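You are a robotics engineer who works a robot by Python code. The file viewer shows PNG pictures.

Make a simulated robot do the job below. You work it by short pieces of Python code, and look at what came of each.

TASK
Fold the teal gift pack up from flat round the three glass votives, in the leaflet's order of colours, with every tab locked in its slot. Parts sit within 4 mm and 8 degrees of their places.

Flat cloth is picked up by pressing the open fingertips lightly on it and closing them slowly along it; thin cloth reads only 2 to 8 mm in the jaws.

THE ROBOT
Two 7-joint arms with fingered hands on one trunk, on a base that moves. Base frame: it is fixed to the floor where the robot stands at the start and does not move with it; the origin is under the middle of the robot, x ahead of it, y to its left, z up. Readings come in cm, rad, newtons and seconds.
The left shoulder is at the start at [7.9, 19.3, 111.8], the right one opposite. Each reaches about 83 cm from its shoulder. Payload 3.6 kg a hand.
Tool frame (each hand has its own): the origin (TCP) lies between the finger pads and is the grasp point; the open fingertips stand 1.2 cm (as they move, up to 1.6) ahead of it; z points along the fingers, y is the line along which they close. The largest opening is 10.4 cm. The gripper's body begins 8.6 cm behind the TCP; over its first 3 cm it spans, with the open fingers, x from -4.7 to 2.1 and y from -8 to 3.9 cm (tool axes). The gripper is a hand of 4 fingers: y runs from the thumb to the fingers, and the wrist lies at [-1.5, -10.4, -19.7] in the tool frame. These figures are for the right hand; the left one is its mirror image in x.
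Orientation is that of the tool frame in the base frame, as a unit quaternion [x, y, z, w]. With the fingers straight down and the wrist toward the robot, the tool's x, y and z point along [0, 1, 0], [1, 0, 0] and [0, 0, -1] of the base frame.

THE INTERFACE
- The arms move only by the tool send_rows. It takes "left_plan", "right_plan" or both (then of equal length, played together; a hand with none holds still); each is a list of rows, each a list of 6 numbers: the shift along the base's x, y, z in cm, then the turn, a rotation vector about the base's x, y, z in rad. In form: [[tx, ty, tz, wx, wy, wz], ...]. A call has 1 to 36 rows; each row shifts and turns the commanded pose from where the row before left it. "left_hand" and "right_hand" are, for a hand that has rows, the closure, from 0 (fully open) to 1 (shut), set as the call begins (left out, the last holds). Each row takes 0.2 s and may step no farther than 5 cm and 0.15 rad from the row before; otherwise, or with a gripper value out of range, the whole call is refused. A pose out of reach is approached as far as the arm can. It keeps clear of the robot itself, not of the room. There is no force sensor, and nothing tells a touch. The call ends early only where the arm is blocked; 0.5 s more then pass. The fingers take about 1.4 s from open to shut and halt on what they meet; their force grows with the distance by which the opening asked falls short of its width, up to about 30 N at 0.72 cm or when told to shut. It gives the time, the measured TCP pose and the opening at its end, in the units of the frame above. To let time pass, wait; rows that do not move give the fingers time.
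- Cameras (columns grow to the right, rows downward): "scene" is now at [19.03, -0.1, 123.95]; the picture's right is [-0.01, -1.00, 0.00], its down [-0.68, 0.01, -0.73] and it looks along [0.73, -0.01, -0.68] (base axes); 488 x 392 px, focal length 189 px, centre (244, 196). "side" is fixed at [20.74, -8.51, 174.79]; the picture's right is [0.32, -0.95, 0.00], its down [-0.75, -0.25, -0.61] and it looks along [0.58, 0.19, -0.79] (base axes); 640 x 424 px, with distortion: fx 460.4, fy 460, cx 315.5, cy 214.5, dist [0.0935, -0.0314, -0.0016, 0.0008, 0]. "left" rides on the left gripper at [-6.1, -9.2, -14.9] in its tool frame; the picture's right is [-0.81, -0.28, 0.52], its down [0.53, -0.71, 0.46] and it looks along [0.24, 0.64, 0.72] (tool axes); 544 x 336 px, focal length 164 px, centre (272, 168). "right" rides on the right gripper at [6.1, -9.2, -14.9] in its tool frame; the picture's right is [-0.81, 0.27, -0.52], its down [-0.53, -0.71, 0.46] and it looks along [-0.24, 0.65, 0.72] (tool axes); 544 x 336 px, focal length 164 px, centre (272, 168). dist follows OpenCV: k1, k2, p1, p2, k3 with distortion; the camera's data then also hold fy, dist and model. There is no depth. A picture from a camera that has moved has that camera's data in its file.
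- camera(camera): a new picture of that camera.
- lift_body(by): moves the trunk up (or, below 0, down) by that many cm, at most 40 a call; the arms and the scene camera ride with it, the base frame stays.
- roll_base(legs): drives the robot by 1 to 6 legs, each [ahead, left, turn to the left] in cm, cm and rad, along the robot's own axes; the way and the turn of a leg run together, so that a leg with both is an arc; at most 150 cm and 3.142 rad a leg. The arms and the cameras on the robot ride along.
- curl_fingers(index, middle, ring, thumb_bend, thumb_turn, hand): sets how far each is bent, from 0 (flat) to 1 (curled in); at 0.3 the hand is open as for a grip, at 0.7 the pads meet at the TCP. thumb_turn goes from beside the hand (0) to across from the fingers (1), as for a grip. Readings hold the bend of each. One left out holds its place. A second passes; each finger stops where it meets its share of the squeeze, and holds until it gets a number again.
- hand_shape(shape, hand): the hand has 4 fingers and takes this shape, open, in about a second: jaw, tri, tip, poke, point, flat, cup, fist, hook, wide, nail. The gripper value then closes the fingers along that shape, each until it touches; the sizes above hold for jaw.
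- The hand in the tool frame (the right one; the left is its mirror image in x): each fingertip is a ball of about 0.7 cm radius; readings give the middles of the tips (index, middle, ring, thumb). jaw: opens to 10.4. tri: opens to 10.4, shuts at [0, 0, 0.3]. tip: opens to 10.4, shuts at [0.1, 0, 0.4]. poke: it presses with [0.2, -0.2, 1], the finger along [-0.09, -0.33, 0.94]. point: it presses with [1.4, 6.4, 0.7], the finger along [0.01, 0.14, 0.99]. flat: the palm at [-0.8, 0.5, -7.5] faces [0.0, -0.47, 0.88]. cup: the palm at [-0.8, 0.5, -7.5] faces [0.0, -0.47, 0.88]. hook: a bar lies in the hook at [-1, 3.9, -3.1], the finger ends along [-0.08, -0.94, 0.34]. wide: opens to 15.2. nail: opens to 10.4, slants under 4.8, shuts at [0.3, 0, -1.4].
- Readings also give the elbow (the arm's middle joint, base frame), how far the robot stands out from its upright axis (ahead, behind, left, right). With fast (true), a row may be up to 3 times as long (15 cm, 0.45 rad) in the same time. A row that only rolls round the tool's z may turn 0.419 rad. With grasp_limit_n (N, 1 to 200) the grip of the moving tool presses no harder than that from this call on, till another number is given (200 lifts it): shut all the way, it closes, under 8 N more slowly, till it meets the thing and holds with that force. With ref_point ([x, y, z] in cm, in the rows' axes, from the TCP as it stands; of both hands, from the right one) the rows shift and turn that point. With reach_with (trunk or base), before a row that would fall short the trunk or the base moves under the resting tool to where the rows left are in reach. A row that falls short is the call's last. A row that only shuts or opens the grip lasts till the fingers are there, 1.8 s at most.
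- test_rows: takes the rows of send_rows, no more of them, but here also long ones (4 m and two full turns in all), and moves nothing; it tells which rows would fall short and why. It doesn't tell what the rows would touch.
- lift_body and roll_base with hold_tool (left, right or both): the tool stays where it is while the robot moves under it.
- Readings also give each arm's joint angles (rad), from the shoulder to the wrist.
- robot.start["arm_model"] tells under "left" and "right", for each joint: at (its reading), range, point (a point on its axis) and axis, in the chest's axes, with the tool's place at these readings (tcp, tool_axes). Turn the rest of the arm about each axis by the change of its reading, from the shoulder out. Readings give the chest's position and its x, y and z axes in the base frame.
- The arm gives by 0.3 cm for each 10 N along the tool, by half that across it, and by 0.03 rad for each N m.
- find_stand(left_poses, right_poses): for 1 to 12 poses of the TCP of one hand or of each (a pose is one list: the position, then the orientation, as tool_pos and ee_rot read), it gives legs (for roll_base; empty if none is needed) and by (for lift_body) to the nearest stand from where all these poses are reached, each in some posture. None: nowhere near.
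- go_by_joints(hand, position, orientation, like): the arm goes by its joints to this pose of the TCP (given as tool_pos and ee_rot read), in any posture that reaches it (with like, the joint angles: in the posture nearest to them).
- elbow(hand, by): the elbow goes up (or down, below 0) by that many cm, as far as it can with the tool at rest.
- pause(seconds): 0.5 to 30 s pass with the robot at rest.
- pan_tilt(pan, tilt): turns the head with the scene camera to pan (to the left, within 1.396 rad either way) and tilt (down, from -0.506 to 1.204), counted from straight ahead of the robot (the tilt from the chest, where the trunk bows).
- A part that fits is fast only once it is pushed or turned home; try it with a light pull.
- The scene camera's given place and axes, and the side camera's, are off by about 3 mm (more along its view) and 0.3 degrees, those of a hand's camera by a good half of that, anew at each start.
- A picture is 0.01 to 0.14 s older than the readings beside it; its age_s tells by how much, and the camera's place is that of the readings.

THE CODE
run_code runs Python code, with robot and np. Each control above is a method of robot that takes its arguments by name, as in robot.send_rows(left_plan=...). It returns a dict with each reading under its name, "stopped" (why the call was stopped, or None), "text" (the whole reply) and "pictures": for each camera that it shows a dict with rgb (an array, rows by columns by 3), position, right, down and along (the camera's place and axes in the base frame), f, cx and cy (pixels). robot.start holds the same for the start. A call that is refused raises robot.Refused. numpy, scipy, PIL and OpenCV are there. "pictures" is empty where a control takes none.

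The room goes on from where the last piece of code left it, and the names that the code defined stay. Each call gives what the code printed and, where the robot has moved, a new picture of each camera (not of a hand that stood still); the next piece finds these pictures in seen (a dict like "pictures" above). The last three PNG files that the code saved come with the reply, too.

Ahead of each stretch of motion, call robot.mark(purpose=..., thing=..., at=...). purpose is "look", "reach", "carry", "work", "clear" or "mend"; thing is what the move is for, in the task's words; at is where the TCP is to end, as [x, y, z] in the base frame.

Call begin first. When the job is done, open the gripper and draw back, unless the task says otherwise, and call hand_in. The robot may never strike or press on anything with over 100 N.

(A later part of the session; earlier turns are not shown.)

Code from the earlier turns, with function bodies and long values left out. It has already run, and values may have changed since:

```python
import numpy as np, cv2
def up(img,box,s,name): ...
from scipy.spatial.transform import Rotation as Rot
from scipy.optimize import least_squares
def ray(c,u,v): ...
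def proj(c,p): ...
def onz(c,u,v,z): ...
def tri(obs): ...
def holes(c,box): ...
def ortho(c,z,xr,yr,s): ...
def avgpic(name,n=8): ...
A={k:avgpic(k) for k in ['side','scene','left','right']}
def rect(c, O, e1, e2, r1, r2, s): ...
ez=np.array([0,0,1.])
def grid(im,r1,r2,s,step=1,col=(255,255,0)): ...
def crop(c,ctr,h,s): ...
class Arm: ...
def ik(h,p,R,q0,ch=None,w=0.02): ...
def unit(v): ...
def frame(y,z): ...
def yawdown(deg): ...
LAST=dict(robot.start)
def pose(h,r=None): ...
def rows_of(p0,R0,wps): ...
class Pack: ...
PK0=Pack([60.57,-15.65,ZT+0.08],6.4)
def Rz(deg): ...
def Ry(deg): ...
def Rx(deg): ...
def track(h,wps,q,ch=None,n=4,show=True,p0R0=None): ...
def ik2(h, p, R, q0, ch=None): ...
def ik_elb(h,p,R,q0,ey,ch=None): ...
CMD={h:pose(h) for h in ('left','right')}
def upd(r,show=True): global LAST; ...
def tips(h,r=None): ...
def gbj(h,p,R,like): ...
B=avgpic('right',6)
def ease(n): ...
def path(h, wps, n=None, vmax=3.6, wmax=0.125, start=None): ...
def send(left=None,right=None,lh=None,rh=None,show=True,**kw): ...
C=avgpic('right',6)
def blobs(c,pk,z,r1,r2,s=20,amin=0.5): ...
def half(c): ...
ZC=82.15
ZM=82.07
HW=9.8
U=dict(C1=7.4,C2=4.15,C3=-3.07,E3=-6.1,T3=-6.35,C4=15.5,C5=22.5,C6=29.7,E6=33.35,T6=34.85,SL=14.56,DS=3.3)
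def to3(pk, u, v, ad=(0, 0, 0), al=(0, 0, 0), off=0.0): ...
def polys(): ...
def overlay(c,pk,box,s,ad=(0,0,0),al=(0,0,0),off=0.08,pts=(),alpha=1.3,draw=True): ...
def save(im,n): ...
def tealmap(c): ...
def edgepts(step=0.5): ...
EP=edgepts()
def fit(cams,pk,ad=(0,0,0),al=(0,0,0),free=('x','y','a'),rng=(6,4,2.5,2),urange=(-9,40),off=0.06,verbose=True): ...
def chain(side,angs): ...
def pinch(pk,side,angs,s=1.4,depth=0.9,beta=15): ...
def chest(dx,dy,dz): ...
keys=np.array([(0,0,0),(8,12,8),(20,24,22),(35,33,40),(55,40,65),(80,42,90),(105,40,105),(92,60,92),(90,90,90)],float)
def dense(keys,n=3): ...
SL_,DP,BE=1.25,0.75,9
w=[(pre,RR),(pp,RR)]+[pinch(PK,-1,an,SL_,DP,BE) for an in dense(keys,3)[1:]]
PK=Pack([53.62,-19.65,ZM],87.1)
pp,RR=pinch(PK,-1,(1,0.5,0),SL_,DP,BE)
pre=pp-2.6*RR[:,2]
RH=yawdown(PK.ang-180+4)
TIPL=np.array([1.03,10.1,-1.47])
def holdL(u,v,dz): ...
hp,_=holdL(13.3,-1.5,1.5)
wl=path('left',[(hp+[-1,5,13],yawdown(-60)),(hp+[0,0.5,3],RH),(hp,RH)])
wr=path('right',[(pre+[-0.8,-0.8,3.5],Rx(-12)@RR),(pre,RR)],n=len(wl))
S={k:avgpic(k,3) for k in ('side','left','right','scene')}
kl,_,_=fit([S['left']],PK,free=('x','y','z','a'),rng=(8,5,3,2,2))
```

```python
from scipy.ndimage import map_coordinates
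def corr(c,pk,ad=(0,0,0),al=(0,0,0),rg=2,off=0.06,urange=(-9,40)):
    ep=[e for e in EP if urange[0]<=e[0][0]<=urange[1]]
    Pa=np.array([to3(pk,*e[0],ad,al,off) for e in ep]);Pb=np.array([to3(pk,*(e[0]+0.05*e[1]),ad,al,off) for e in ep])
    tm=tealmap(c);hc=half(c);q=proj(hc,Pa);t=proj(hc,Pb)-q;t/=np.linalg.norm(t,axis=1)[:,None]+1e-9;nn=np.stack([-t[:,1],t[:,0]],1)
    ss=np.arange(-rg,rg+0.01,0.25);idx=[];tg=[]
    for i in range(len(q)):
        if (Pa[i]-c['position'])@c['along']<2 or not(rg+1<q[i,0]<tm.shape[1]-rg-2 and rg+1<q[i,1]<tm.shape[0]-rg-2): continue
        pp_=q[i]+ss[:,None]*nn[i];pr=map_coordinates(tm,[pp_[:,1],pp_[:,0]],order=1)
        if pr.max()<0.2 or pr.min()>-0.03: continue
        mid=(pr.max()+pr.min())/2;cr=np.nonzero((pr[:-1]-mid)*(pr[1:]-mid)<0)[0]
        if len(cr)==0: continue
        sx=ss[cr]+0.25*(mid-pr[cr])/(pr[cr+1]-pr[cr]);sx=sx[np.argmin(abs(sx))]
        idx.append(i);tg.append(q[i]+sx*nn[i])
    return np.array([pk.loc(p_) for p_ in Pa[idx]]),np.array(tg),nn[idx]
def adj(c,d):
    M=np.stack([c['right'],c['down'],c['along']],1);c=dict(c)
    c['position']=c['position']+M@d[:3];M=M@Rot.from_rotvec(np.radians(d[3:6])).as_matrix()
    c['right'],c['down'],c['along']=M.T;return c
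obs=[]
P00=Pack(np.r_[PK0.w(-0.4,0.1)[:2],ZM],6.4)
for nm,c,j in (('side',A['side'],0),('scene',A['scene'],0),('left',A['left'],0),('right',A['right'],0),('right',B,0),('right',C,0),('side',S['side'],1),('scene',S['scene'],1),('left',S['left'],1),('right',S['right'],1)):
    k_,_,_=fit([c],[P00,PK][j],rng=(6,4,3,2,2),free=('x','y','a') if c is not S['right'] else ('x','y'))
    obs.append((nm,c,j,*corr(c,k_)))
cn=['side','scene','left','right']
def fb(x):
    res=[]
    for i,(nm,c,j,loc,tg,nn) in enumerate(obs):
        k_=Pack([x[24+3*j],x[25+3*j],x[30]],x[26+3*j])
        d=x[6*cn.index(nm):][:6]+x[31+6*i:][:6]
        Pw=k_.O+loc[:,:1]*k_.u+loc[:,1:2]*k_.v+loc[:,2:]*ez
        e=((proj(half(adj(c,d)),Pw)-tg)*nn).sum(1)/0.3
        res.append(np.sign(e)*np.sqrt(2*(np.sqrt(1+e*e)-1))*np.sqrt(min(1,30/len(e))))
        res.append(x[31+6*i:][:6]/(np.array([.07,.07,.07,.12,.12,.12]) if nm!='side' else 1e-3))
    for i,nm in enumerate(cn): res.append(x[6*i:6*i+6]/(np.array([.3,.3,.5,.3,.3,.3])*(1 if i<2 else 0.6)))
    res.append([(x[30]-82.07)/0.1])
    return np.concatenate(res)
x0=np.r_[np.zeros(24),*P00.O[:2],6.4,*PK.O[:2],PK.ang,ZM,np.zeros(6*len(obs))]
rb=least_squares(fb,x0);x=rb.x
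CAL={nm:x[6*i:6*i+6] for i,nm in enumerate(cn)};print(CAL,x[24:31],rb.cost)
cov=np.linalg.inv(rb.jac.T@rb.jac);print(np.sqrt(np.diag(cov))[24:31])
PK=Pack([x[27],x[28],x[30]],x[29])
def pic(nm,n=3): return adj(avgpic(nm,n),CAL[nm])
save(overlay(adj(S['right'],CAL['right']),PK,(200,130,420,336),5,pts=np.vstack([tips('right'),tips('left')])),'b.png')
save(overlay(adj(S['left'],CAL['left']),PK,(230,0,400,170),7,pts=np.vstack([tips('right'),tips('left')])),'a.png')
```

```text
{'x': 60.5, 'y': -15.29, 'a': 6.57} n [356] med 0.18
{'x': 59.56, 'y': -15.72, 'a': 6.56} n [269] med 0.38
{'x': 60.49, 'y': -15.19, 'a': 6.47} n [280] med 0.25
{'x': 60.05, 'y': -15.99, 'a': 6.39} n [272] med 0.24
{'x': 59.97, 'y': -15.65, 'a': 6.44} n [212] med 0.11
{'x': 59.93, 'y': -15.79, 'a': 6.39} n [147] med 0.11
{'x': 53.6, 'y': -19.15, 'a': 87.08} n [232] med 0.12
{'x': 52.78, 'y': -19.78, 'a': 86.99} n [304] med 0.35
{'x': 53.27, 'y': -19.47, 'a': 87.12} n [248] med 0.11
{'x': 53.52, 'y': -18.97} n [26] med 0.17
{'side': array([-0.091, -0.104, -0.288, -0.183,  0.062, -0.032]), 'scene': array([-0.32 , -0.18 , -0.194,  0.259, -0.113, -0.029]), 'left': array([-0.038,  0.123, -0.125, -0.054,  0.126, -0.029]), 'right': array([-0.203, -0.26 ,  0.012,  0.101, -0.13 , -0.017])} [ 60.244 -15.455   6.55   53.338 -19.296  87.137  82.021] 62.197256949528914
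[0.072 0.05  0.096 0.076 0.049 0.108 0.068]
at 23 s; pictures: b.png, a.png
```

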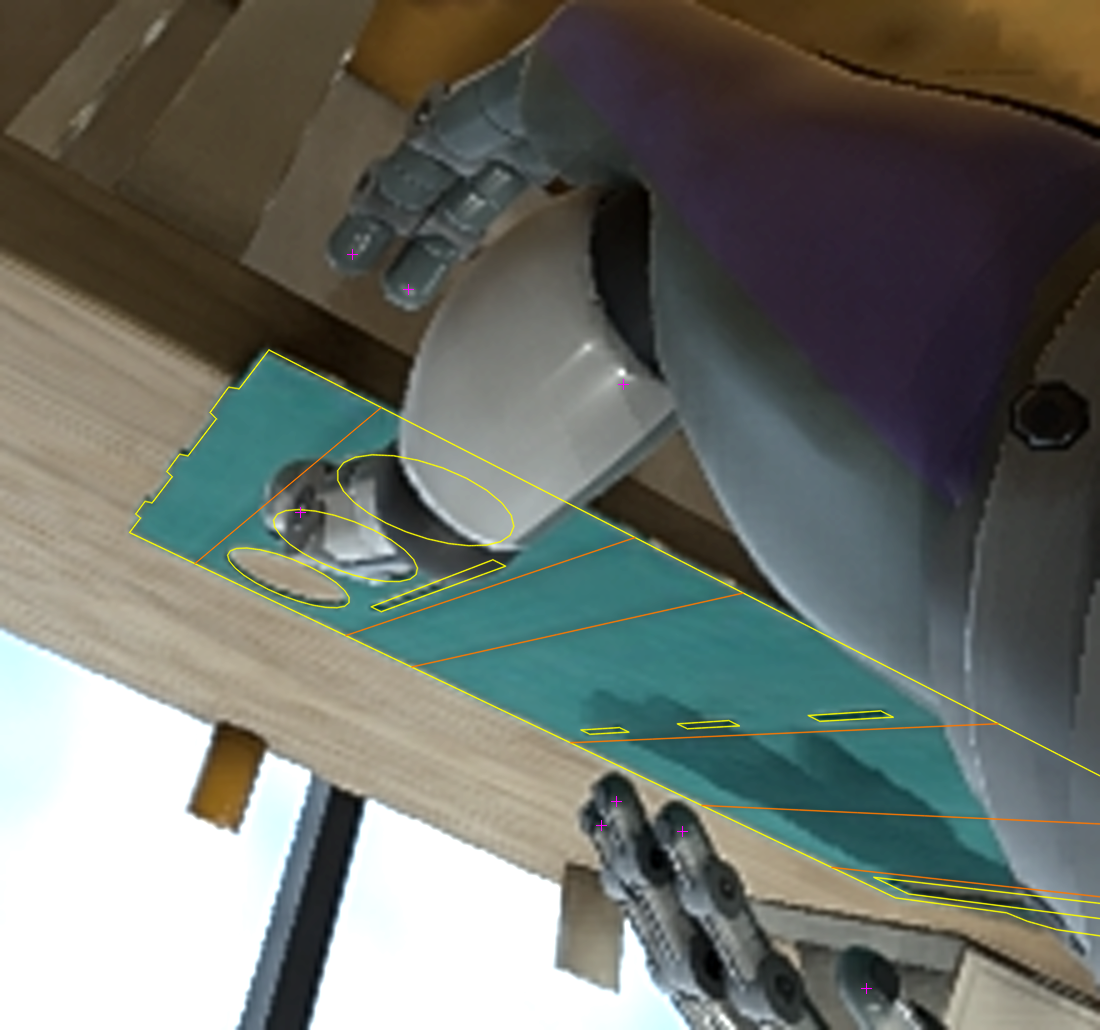

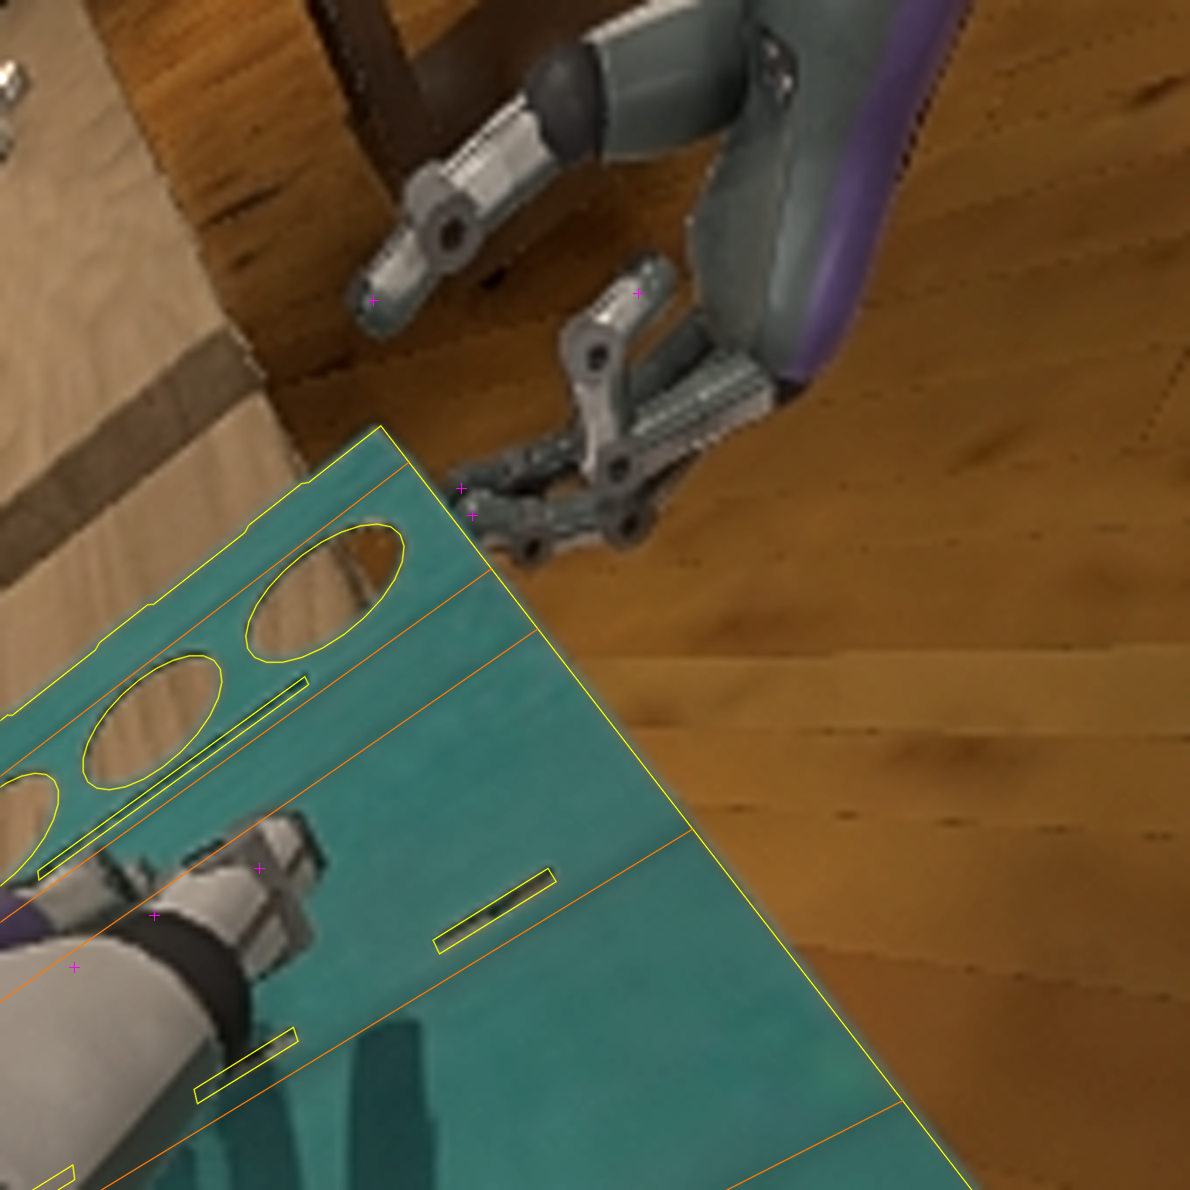

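```python
ZM=82.04;PK=Pack(np.r_[PK.O[:2],ZM],PK.ang)
TIPL=np.array([1.03,10.58,-2.0])
pp,RR=pinch(PK,-1,(1,0.5,0),SL_,DP,BE)
hp,_=holdL(13.2,-1.5,-0.45)
robot.mark(purpose='reach',thing='end flap of the gift pack',at=pp.tolist())
r=send(left=path('left',[(hp,RH)],n=6),right=path('right',[(pp,RR)],n=6))
print(tips('left')[:,2],LAST['left_bend'])
r=send(right=[(pp,RR)],rh=1.0)
print(LAST['right_fingertips'],LAST['right_bend'],[PK.loc(t).round(2) for t in tips('right')])
print(robot.test_rows(right_plan=rows_of(*CMD['right'],[pinch(PK,-1,an,SL_,DP,BE) for an in dense(keys,4)[1:]]))['text'])
S={k:pic(k) for k in ('left','right')}
save(overlay(S['right'],PK,(200,130,420,336),5,ad=(1,0.5,0),pts=np.vstack([tips('right'),tips('left')])),'b.png')
save(overlay(S['left'],PK,(230,0,400,170),7,ad=(1,0.5,0),pts=np.vstack([tips('right'),tips('left')])),'a.png')
```

```text
left [54.29  4.28 80.77] err [ 0.03 -0.09  0.32] [-0.008 -0.002  0.005] w 0.0 q [1.325, 0.393, -0.859, 1.271, 1.367, -1.3, -1.004]
right [ 44.02 -23.14  82.3 ] err [-0.06  0.02 -0.02] [ 0.001 -0.002 -0.004] w 4.59 q [0.124, 0.372, -0.304, 2.257, 2.74, 1.084, 0.763]
[83.324 82.898 83.324 85.517] [0.0, 0.0, 0.0, 0.71, 0.0]
left [54.19  4.26 80.83] err [-0.07 -0.11  0.38] [-0.012 -0.002  0.003] w 0.0 q [1.325, 0.393, -0.857, 1.271, 1.37, -1.299, -1.005]
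right [ 44.01 -23.16  82.3 ] err [-0.07 -0.   -0.02] [-0.    -0.003 -0.003] w 0.02 q [0.122, 0.372, -0.304, 2.257, 2.74, 1.084, 0.763]
[[0.76, 0.38, 0.42], [-0.91, 0.37, 0.31], [-2.51, -0.73, -5.7], [-0.03, -0.76, 0.29]] [0.7, 0.71, 0.96, 0.69, 1.0] [array([-5.15,  8.83, -0.1 ]), array([-3.49,  8.67, -0.13]), array([-0.92, 14.35,  0.89]), array([-4.32,  8.83,  1.02])]
every row is in reach
right fingertips at the last pose, as now bent (base frame): [[45.3, -4.0, 83.2], [45.5, -3.9, 84.8], [39.8, -4.7, 87.4], [45.2, -5.0, 84.0]]
at 27 s; pictures: scene, right, left, side, b.png, a.png
```

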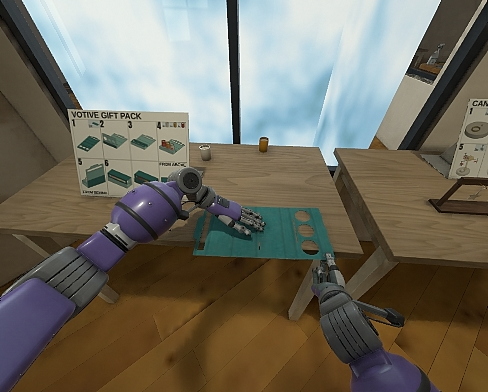

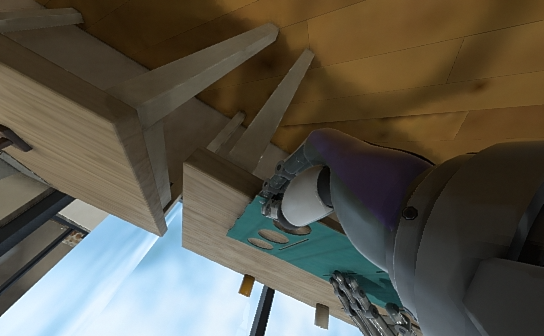

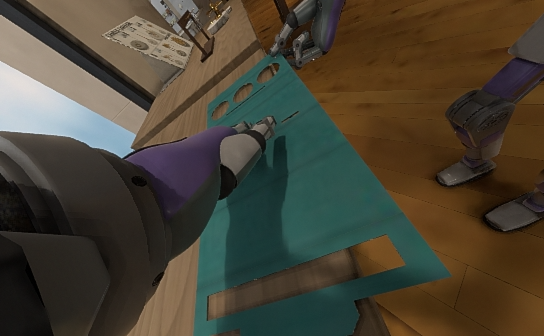

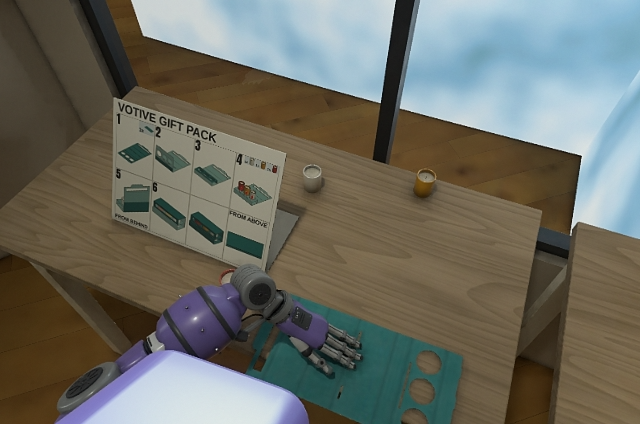

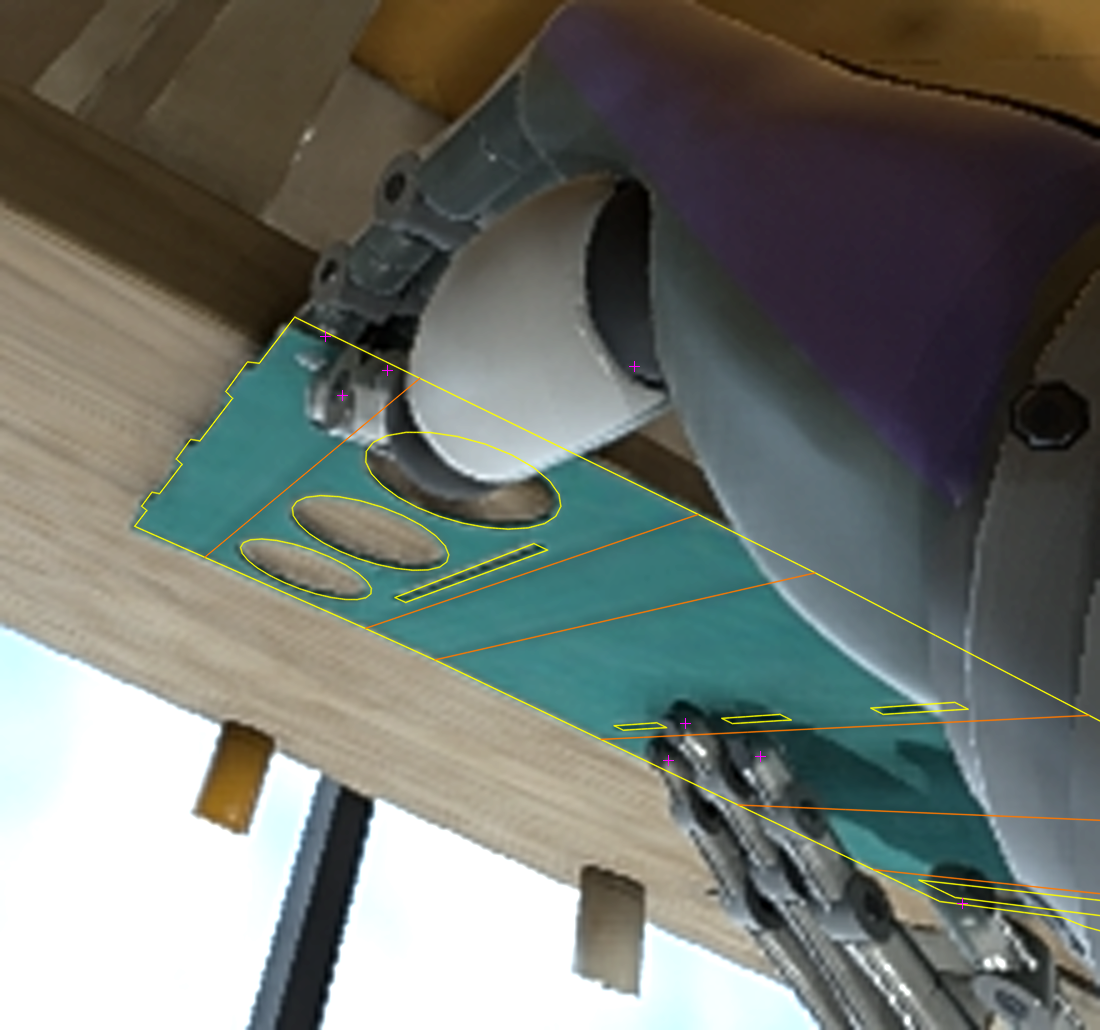

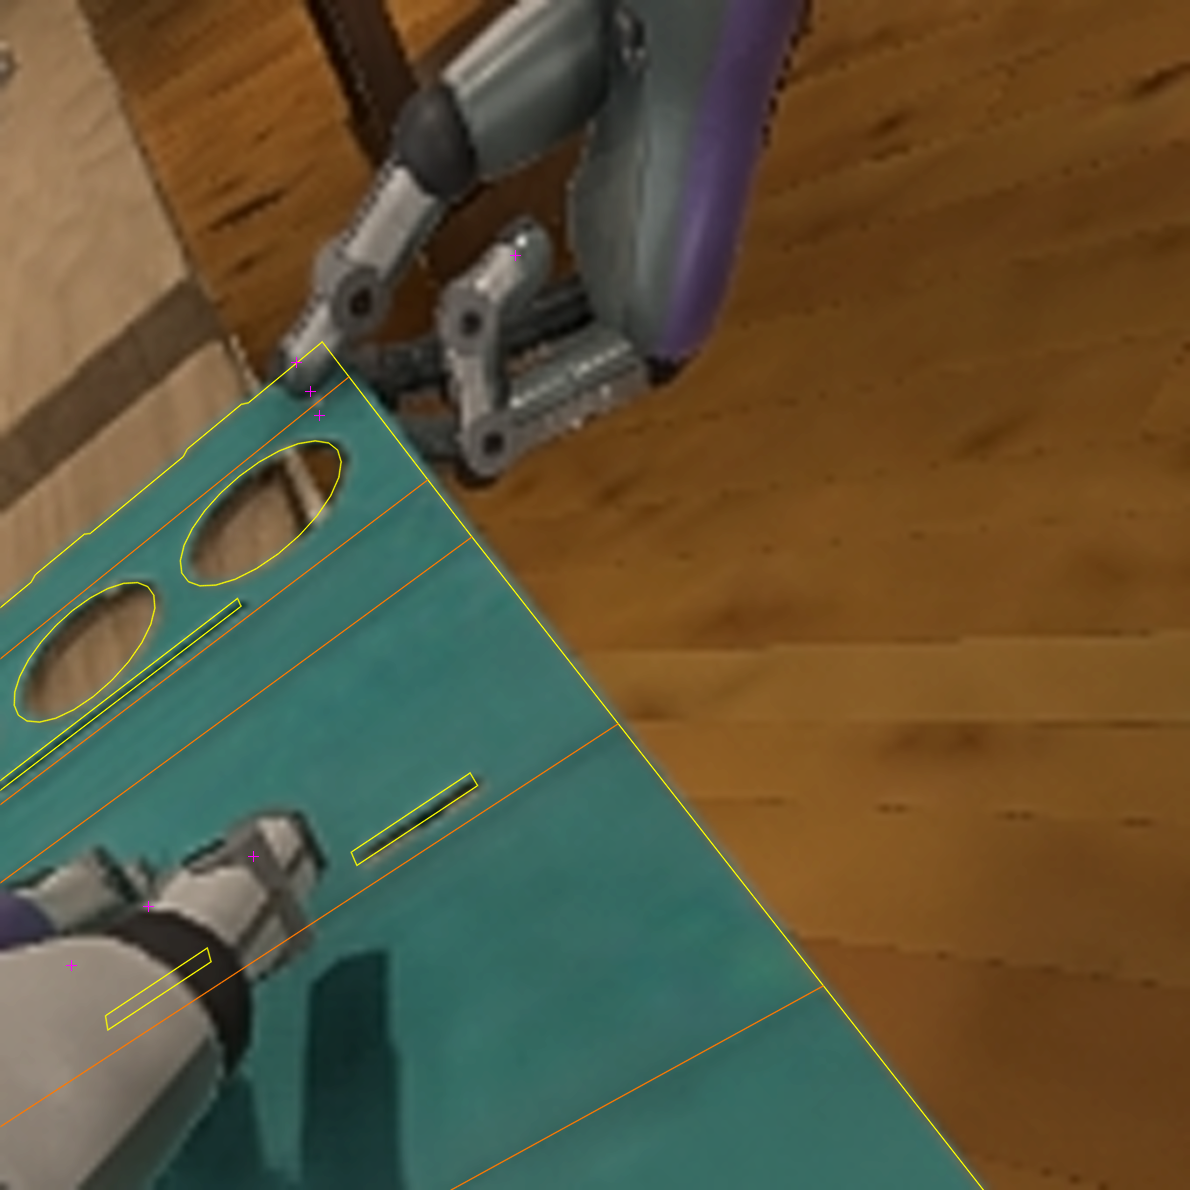

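```python
YO=0.19
def pz(an,pk=None,side=-1):
    p_,R_=pinch(pk or PK,side,an,SL_,DP,BE);return p_+YO*R_[:,1],R_
def sweep(keys,pf,lim=0.12,dl=1.6):
    # even steps along a smooth curve through the keys of crease angles
    from scipy.interpolate import PchipInterpolator
    keys=np.array(keys,float)
    ps=[pf(k_) for k_ in keys]
    d=[max(Rot.from_matrix(ps[i+1][1]@ps[i][1].T).magnitude()/lim,np.linalg.norm(ps[i+1][0]-ps[i][0])/dl,0.3) for i in range(len(keys)-1)]
    T_=np.r_[0,np.cumsum(d)];f=PchipInterpolator(T_,keys)
    n=int(np.ceil(T_[-1]*1.08))+2
    while True:
        w=np.ones(n);w[0]=0.5;w[-1]=0.5
        out=[pf(f(t)) for t in np.minimum(np.cumsum(w)/w.sum()*T_[-1],T_[-1])]
        if np.linalg.norm(np.array(rows_of(*ps[0],out))[:,3:],axis=1).max()<0.145: return out
        n+=1
w=sweep([(1.5,1,0),(8,13,8),(20,24,22),(35,33,40)],pz)
robot.mark(purpose='work',thing='front wall and deck of the gift pack',at=w[-1][0].tolist())
r=send(right=w)
print(LAST['right_fingertips'],LAST['right_bend'])
S={k:pic(k) for k in ('left','right','side','scene')}
an=(35,33,40)
k_,ad,_=fit([S['left'],S['side'],S['right']],PK,ad=an,free=('x','y','a','d1','d2','d3'),rng=(10,7,5,3,2,2),off=0)
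save(overlay(S['right'],k_,(100,60,420,336),4,ad=ad,off=0,pts=np.vstack([tips('right'),tips('left')])),'b.png')
save(overlay(S['left'],k_,(150,0,400,200),5,ad=ad,off=0,pts=np.vstack([tips('right'),tips('left')])),'a.png')
```

```text
left [54.18  4.28 80.79] err [-0.08 -0.09  0.34] [-0.01  -0.002  0.003] w 0.0 q [1.323, 0.393, -0.857, 1.267, 1.37, -1.299, -1.007]
right [ 44.44 -16.46  91.81] err [ 0.03  0.15 -0.04] [ 0.005 -0.005 -0.003] w 0.02 q [0.391, 0.356, -0.805, 1.871, 1.436, 1.506, -0.115]
[[0.88, 0.39, 0.4], [-0.93, 0.17, 0.18], [-2.49, -0.39, -6.5], [0.03, -0.89, 0.19]] [0.7, 0.72, 1.0, 0.69, 1.0]
{'x': 53.14, 'y': -19.18, 'a': 86.99, 'd1': 29.73, 'd2': 42.09, 'd3': 40.35} n [275, 150, 19] med 0.23
at 31 s; pictures: scene, right, side, b.png, a.png
```

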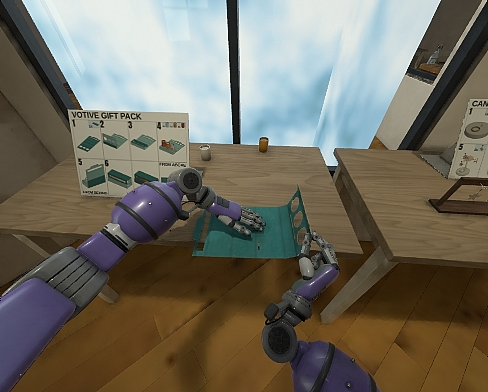

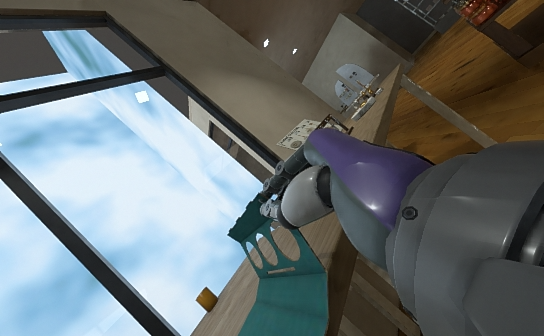

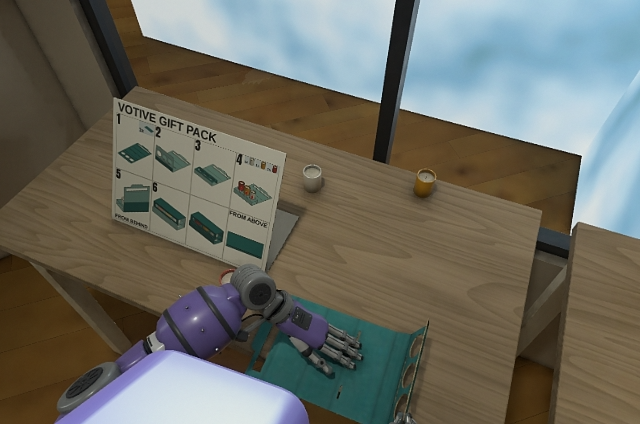

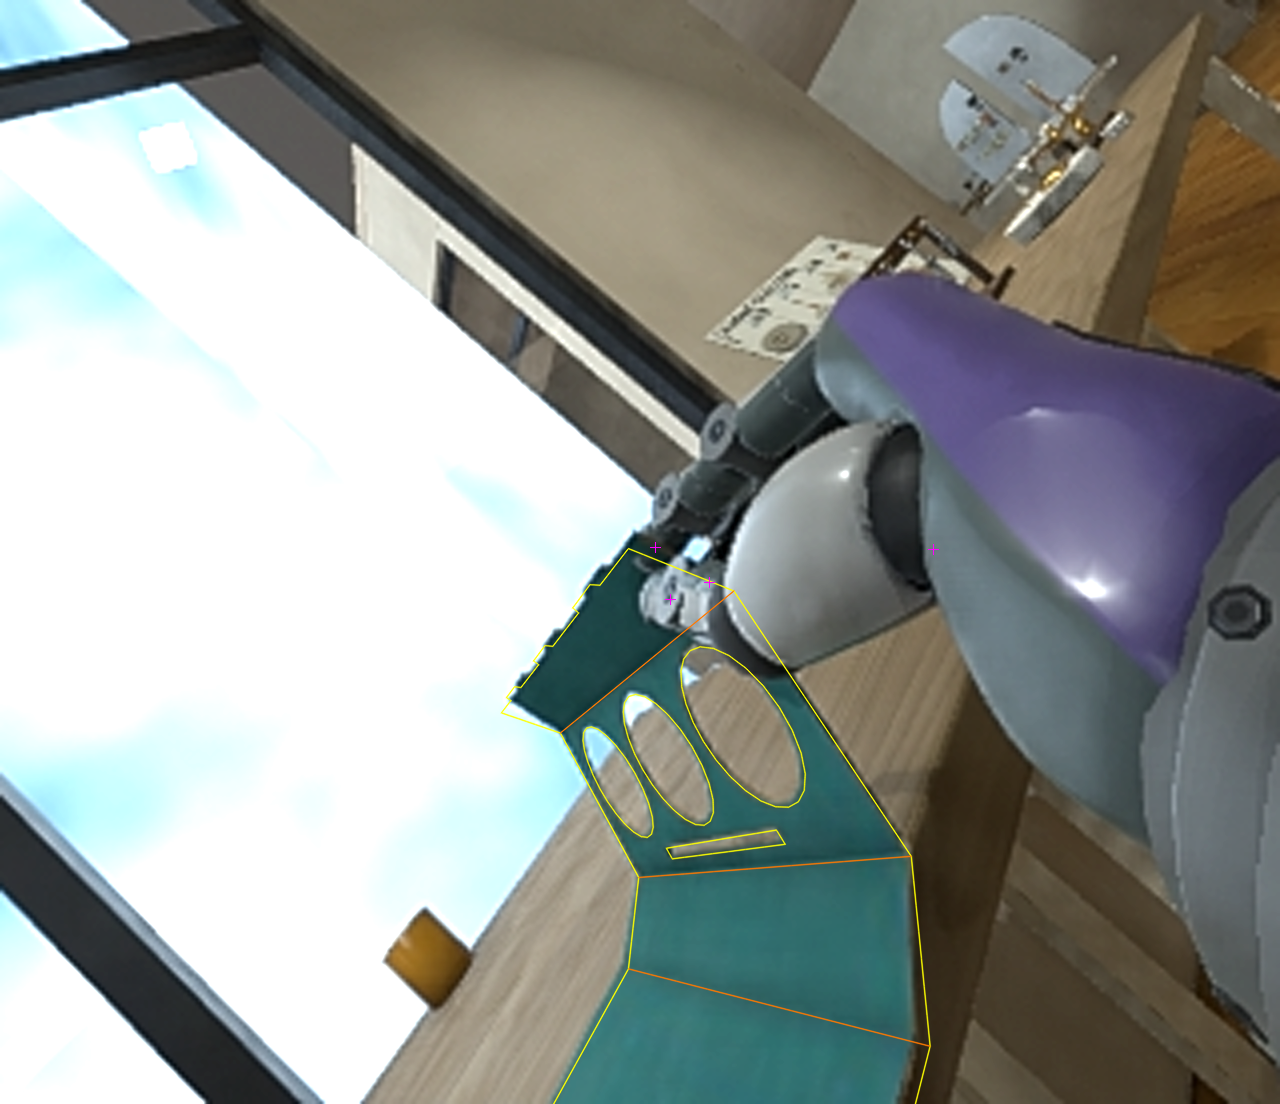

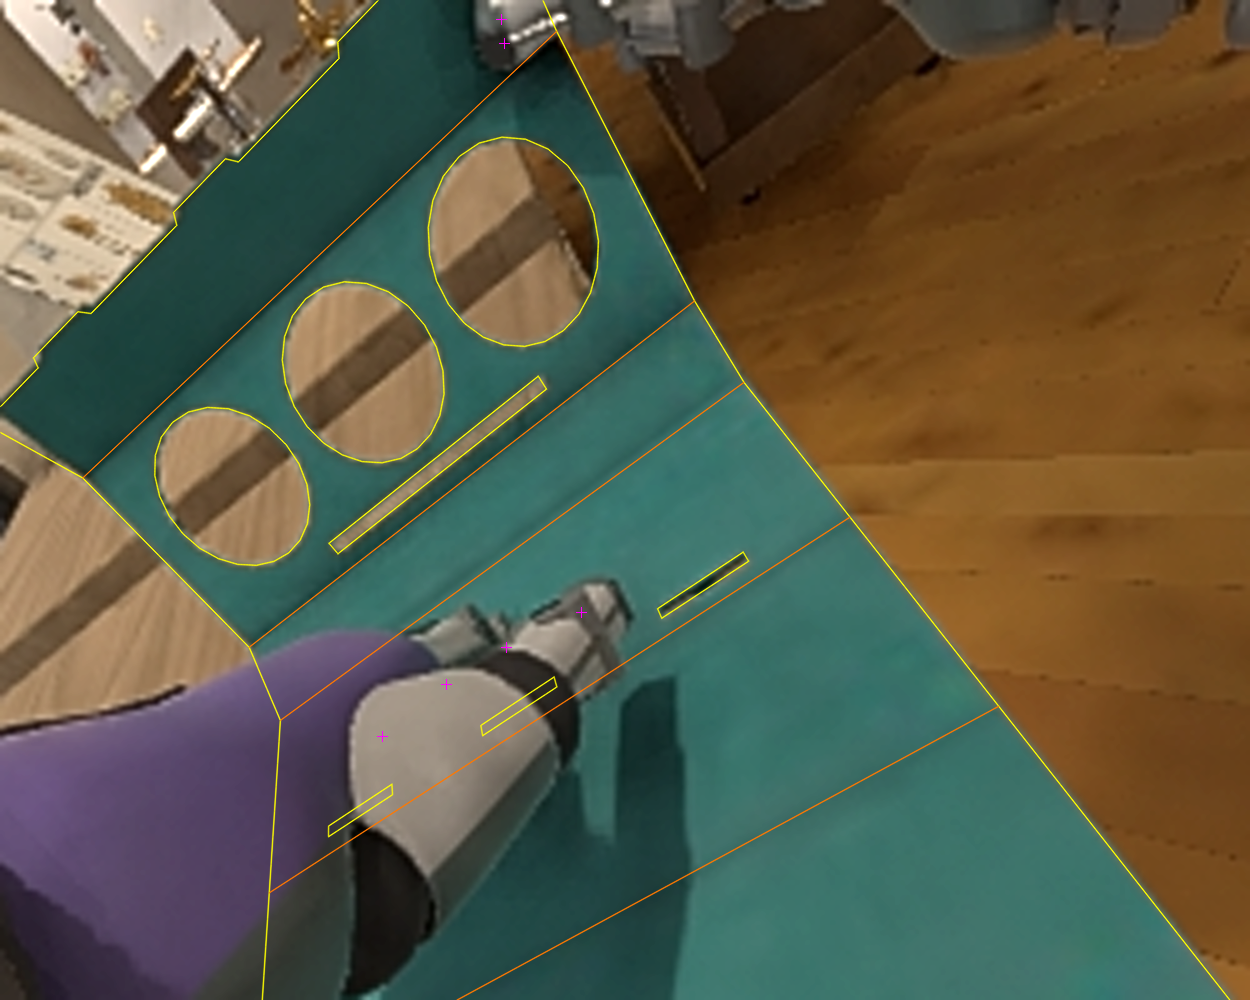

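```python
def fit(cams,pk,ad=(0,0,0),al=(0,0,0),free=('x','y','a'),rng=(6,4,2.5,2),urange=(-9,40),off=0.0,verbose=True,vr=(-11,11)):
    names=['x','y','z','a','d1','d2','d3','l1','l2','l3']
    x=dict(zip(names,[*pk.O,pk.ang,*ad,*al]))
    def unpack(x): return Pack([x['x'],x['y'],x['z']],x['a']),(x['d1'],x['d2'],x['d3']),(x['l1'],x['l2'],x['l3'])
    ep=[e for e in EP if urange[0]<=e[0][0]<=urange[1] and vr[0]<=e[0][1]<=vr[1]]
    def P3(x,eps,dd=0):
        k,a1,a2=unpack(x);return np.array([to3(k,*(e[0]+dd*e[1]),a1,a2,off) for e in eps])
    IM=[c['rgb'].astype(np.float32) for c in cams]
    tl=lambda v:(v[1]-v[0])/(v[1]+v[0]+8) if v[2]<1.25*v[1]+4 and v[0]<110 else -0.1
    for rg in rng:
        data=[]
        Pa,Pb=P3(x,ep),P3(x,ep,0.05)
        for c,im in zip(cams,IM):
            hc=half(c);q=proj(hc,Pa);t=proj(hc,Pb)-q;t/=np.linalg.norm(t,axis=1)[:,None]+1e-9;nn=np.stack([-t[:,1],t[:,0]],1)
            ss=np.arange(-rg,rg+0.01,0.25);idx=[];tg=[]
            ok=(((Pa-c['position'])@c['along'])>2)&(q[:,0]>rg+1)&(q[:,0]<im.shape[1]-rg-2)&(q[:,1]>rg+1)&(q[:,1]<im.shape[0]-rg-2)
            pp_=(q[:,None,:]+ss[None,:,None]*nn[:,None,:]).astype(np.float32)
            PR=cv2.remap(im,pp_[...,0],pp_[...,1],cv2.INTER_LINEAR)
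            for i in np.nonzero(ok)[0]:
                pr=PR[i];a0,a1=pr[0],pr[-1];t0,t1=tl(a0),tl(a1)
                if not((t0>0.2 and t1<0.1) or (t1>0.2 and t0<0.1)): continue
                o_=a1 if t0>0.2 else a0
                if not(o_[0]>o_[2]*1.12+3 or o_.min()>150): continue
                d_=a1-a0;m=((pr-a0)@d_)/(d_@d_)-0.5;cr=np.nonzero(m[:-1]*m[1:]<0)[0]
                if len(cr)==0: continue
                sx=ss[cr]+0.25*(-m[cr])/(m[cr+1]-m[cr]);sx=sx[np.argmin(abs(sx))]
                idx.append(i);tg.append(q[i]+sx*nn[i])
            data.append((hc,np.array(idx,int),np.array(tg).reshape(-1,2),nn[idx]))
        x00=np.array([x[k] for k in free])
        def f(v):
            Pv=P3({**x,**dict(zip(free,v))},ep)
            return np.concatenate([((proj(hc,Pv[idx])-tg)*nn).sum(1) for hc,idx,tg,nn in data]+[0.02*(v-x00)])
        r=least_squares(lambda dv:f(x00+dv),np.zeros(len(free)),loss='soft_l1',f_scale=0.4,diff_step=None,x_scale=[1 if k in 'xyz' else 5 for k in free])
        x.update(zip(free,x00+r.x))
    if verbose: print({k:round(float(x[k]),2) for k in free},'n',[len(d[1]) for d in data],'med',np.median(abs(r.fun)).round(2))
    return unpack(x)
F6=('x','y','a','d1','d2','d3')
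k_,ad,_=fit([S['left'],S['side'],S['right']],k_,ad=(30,42,32),free=F6,rng=(5,4,3,2,2))
fit([S['left']],k_,ad=ad,free=F6,rng=(4,3,2,2));fit([S['right']],k_,ad=ad,free=('d1','d2','d3'),rng=(4,3,2,2));fit([S['scene']],k_,ad=ad,free=F6,rng=(3,2,2))
def inhand(h,k_,ad=(0,0,0),al=(0,0,0)):
    p,R=pose(h)
    u0,u1=(U['C3'],U['E3']) if h=='right' else (U['C6'],U['E6'])
    a_,b_=[R.T@(to3(k_,u,HW,ad,al)-p) for u in (u0,u1)]
    print('crease end',a_.round(2),'free corner',b_.round(2),'lag deg',round(np.degrees(np.arctan2(b_[1]-a_[1],abs(b_[0]-a_[0]))),1))
inhand('right',k_,ad)
save(np.hstack([overlay(S['right'],k_,(215,160,305,260),8,ad=ad,off=0,pts=tips('right'),alpha=1.8,draw=d_) for d_ in (True,False)]),'b.png')
```

```text
{'x': 53.15, 'y': -19.18, 'a': 87.06, 'd1': 29.03, 'd2': 42.05, 'd3': 33.33} n [294, 179, 76] med 0.28
{'x': 53.12, 'y': -19.18, 'a': 87.01, 'd1': 28.93, 'd2': 42.69, 'd3': 35.24} n [295] med 0.15
{'d1': 31.31, 'd2': 38.82, 'd3': 33.52} n [99] med 0.34
{'x': 53.33, 'y': -19.27, 'a': 87.33, 'd1': 29.33, 'd2': 41.42, 'd3': 33.04} n [256] med 0.2
crease end [-1.14 -0.36 -1.16] free corner [ 1.84 -0.19 -0.67] lag deg 3.3
at 31 s; pictures: b.png
```

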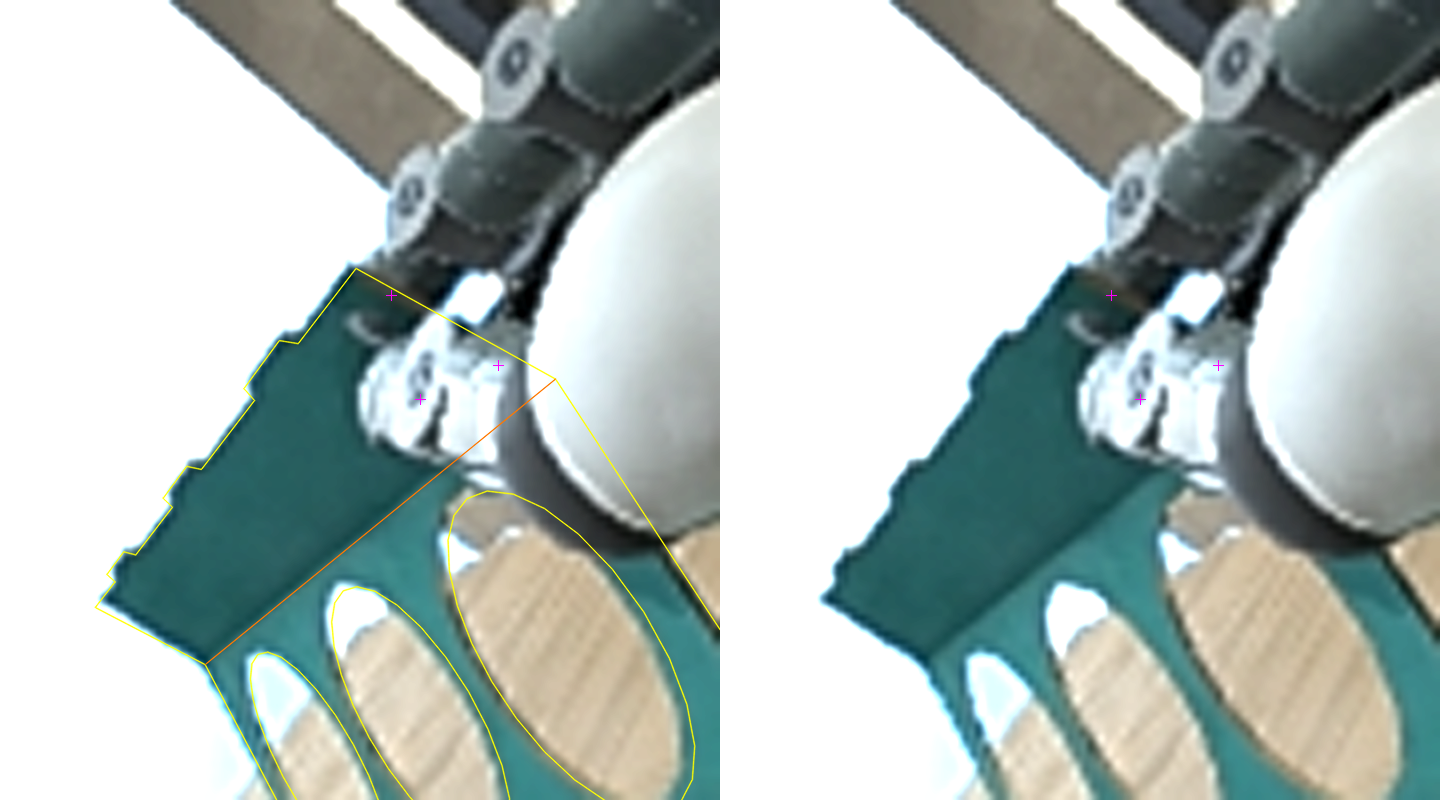

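```python
w=sweep([(35,33,40),(55,40,65),(80,42,88),(103,40,102)],pz)
print(len(w),robot.test_rows(right_plan=rows_of(*CMD['right'],w))['text'][:100])
robot.mark(purpose='work',thing='front wall and deck of the gift pack',at=w[-1][0].tolist())
r=send(right=w)
print(LAST['right_fingertips'],LAST['right_bend'])
S={k:pic(k) for k in ('left','right','side','scene')}
k_,ad,_=fit([S['left'],S['side'],S['right'],S['scene']],k_,ad=(100,45,95),free=F6,rng=(8,6,4,3,2,2))
inhand('right',k_,ad)
save(overlay(S['right'],k_,(100,60,420,336),4,ad=ad,off=0,pts=np.vstack([tips('right'),tips('left')])),'b.png')
save(overlay(S['left'],k_,(150,0,400,200),5,ad=ad,off=0,pts=np.vstack([tips('right'),tips('left')])),'a.png')
```

```text
24 every row is in reach
right fingertips at the last pose, as now bent (base frame): [[45.3, -3.5, 87.
left [54.22  4.33 81.01] err [-0.04 -0.04  0.56] [-0.024 -0.004  0.005] w 0.0 q [1.318, 0.396, -0.848, 1.271, 1.381, -1.295, -1.018]
right [45.  -4.2 88.6] err [-0.03  0.06  0.1 ] [ 0.005 -0.003 -0.002] w 0.02 q [0.302, 0.567, -0.654, 2.094, 1.304, 0.234, -2.129]
[[0.88, 0.39, 0.4], [-0.87, 0.27, 0.38], [-2.49, -0.39, -6.5], [0.03, -0.89, 0.19]] [0.7, 0.71, 1.0, 0.69, 1.0]
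{'x': 52.68, 'y': -19.09, 'a': 85.08, 'd1': 94.05, 'd2': 49.72, 'd3': 94.4} n [141, 120, 66, 152] med 0.28
crease end [-1.   -0.22 -1.06] free corner [ 1.96  0.12 -0.55] lag deg 6.6
at 36 s; pictures: scene, right, side, b.png, a.png
```

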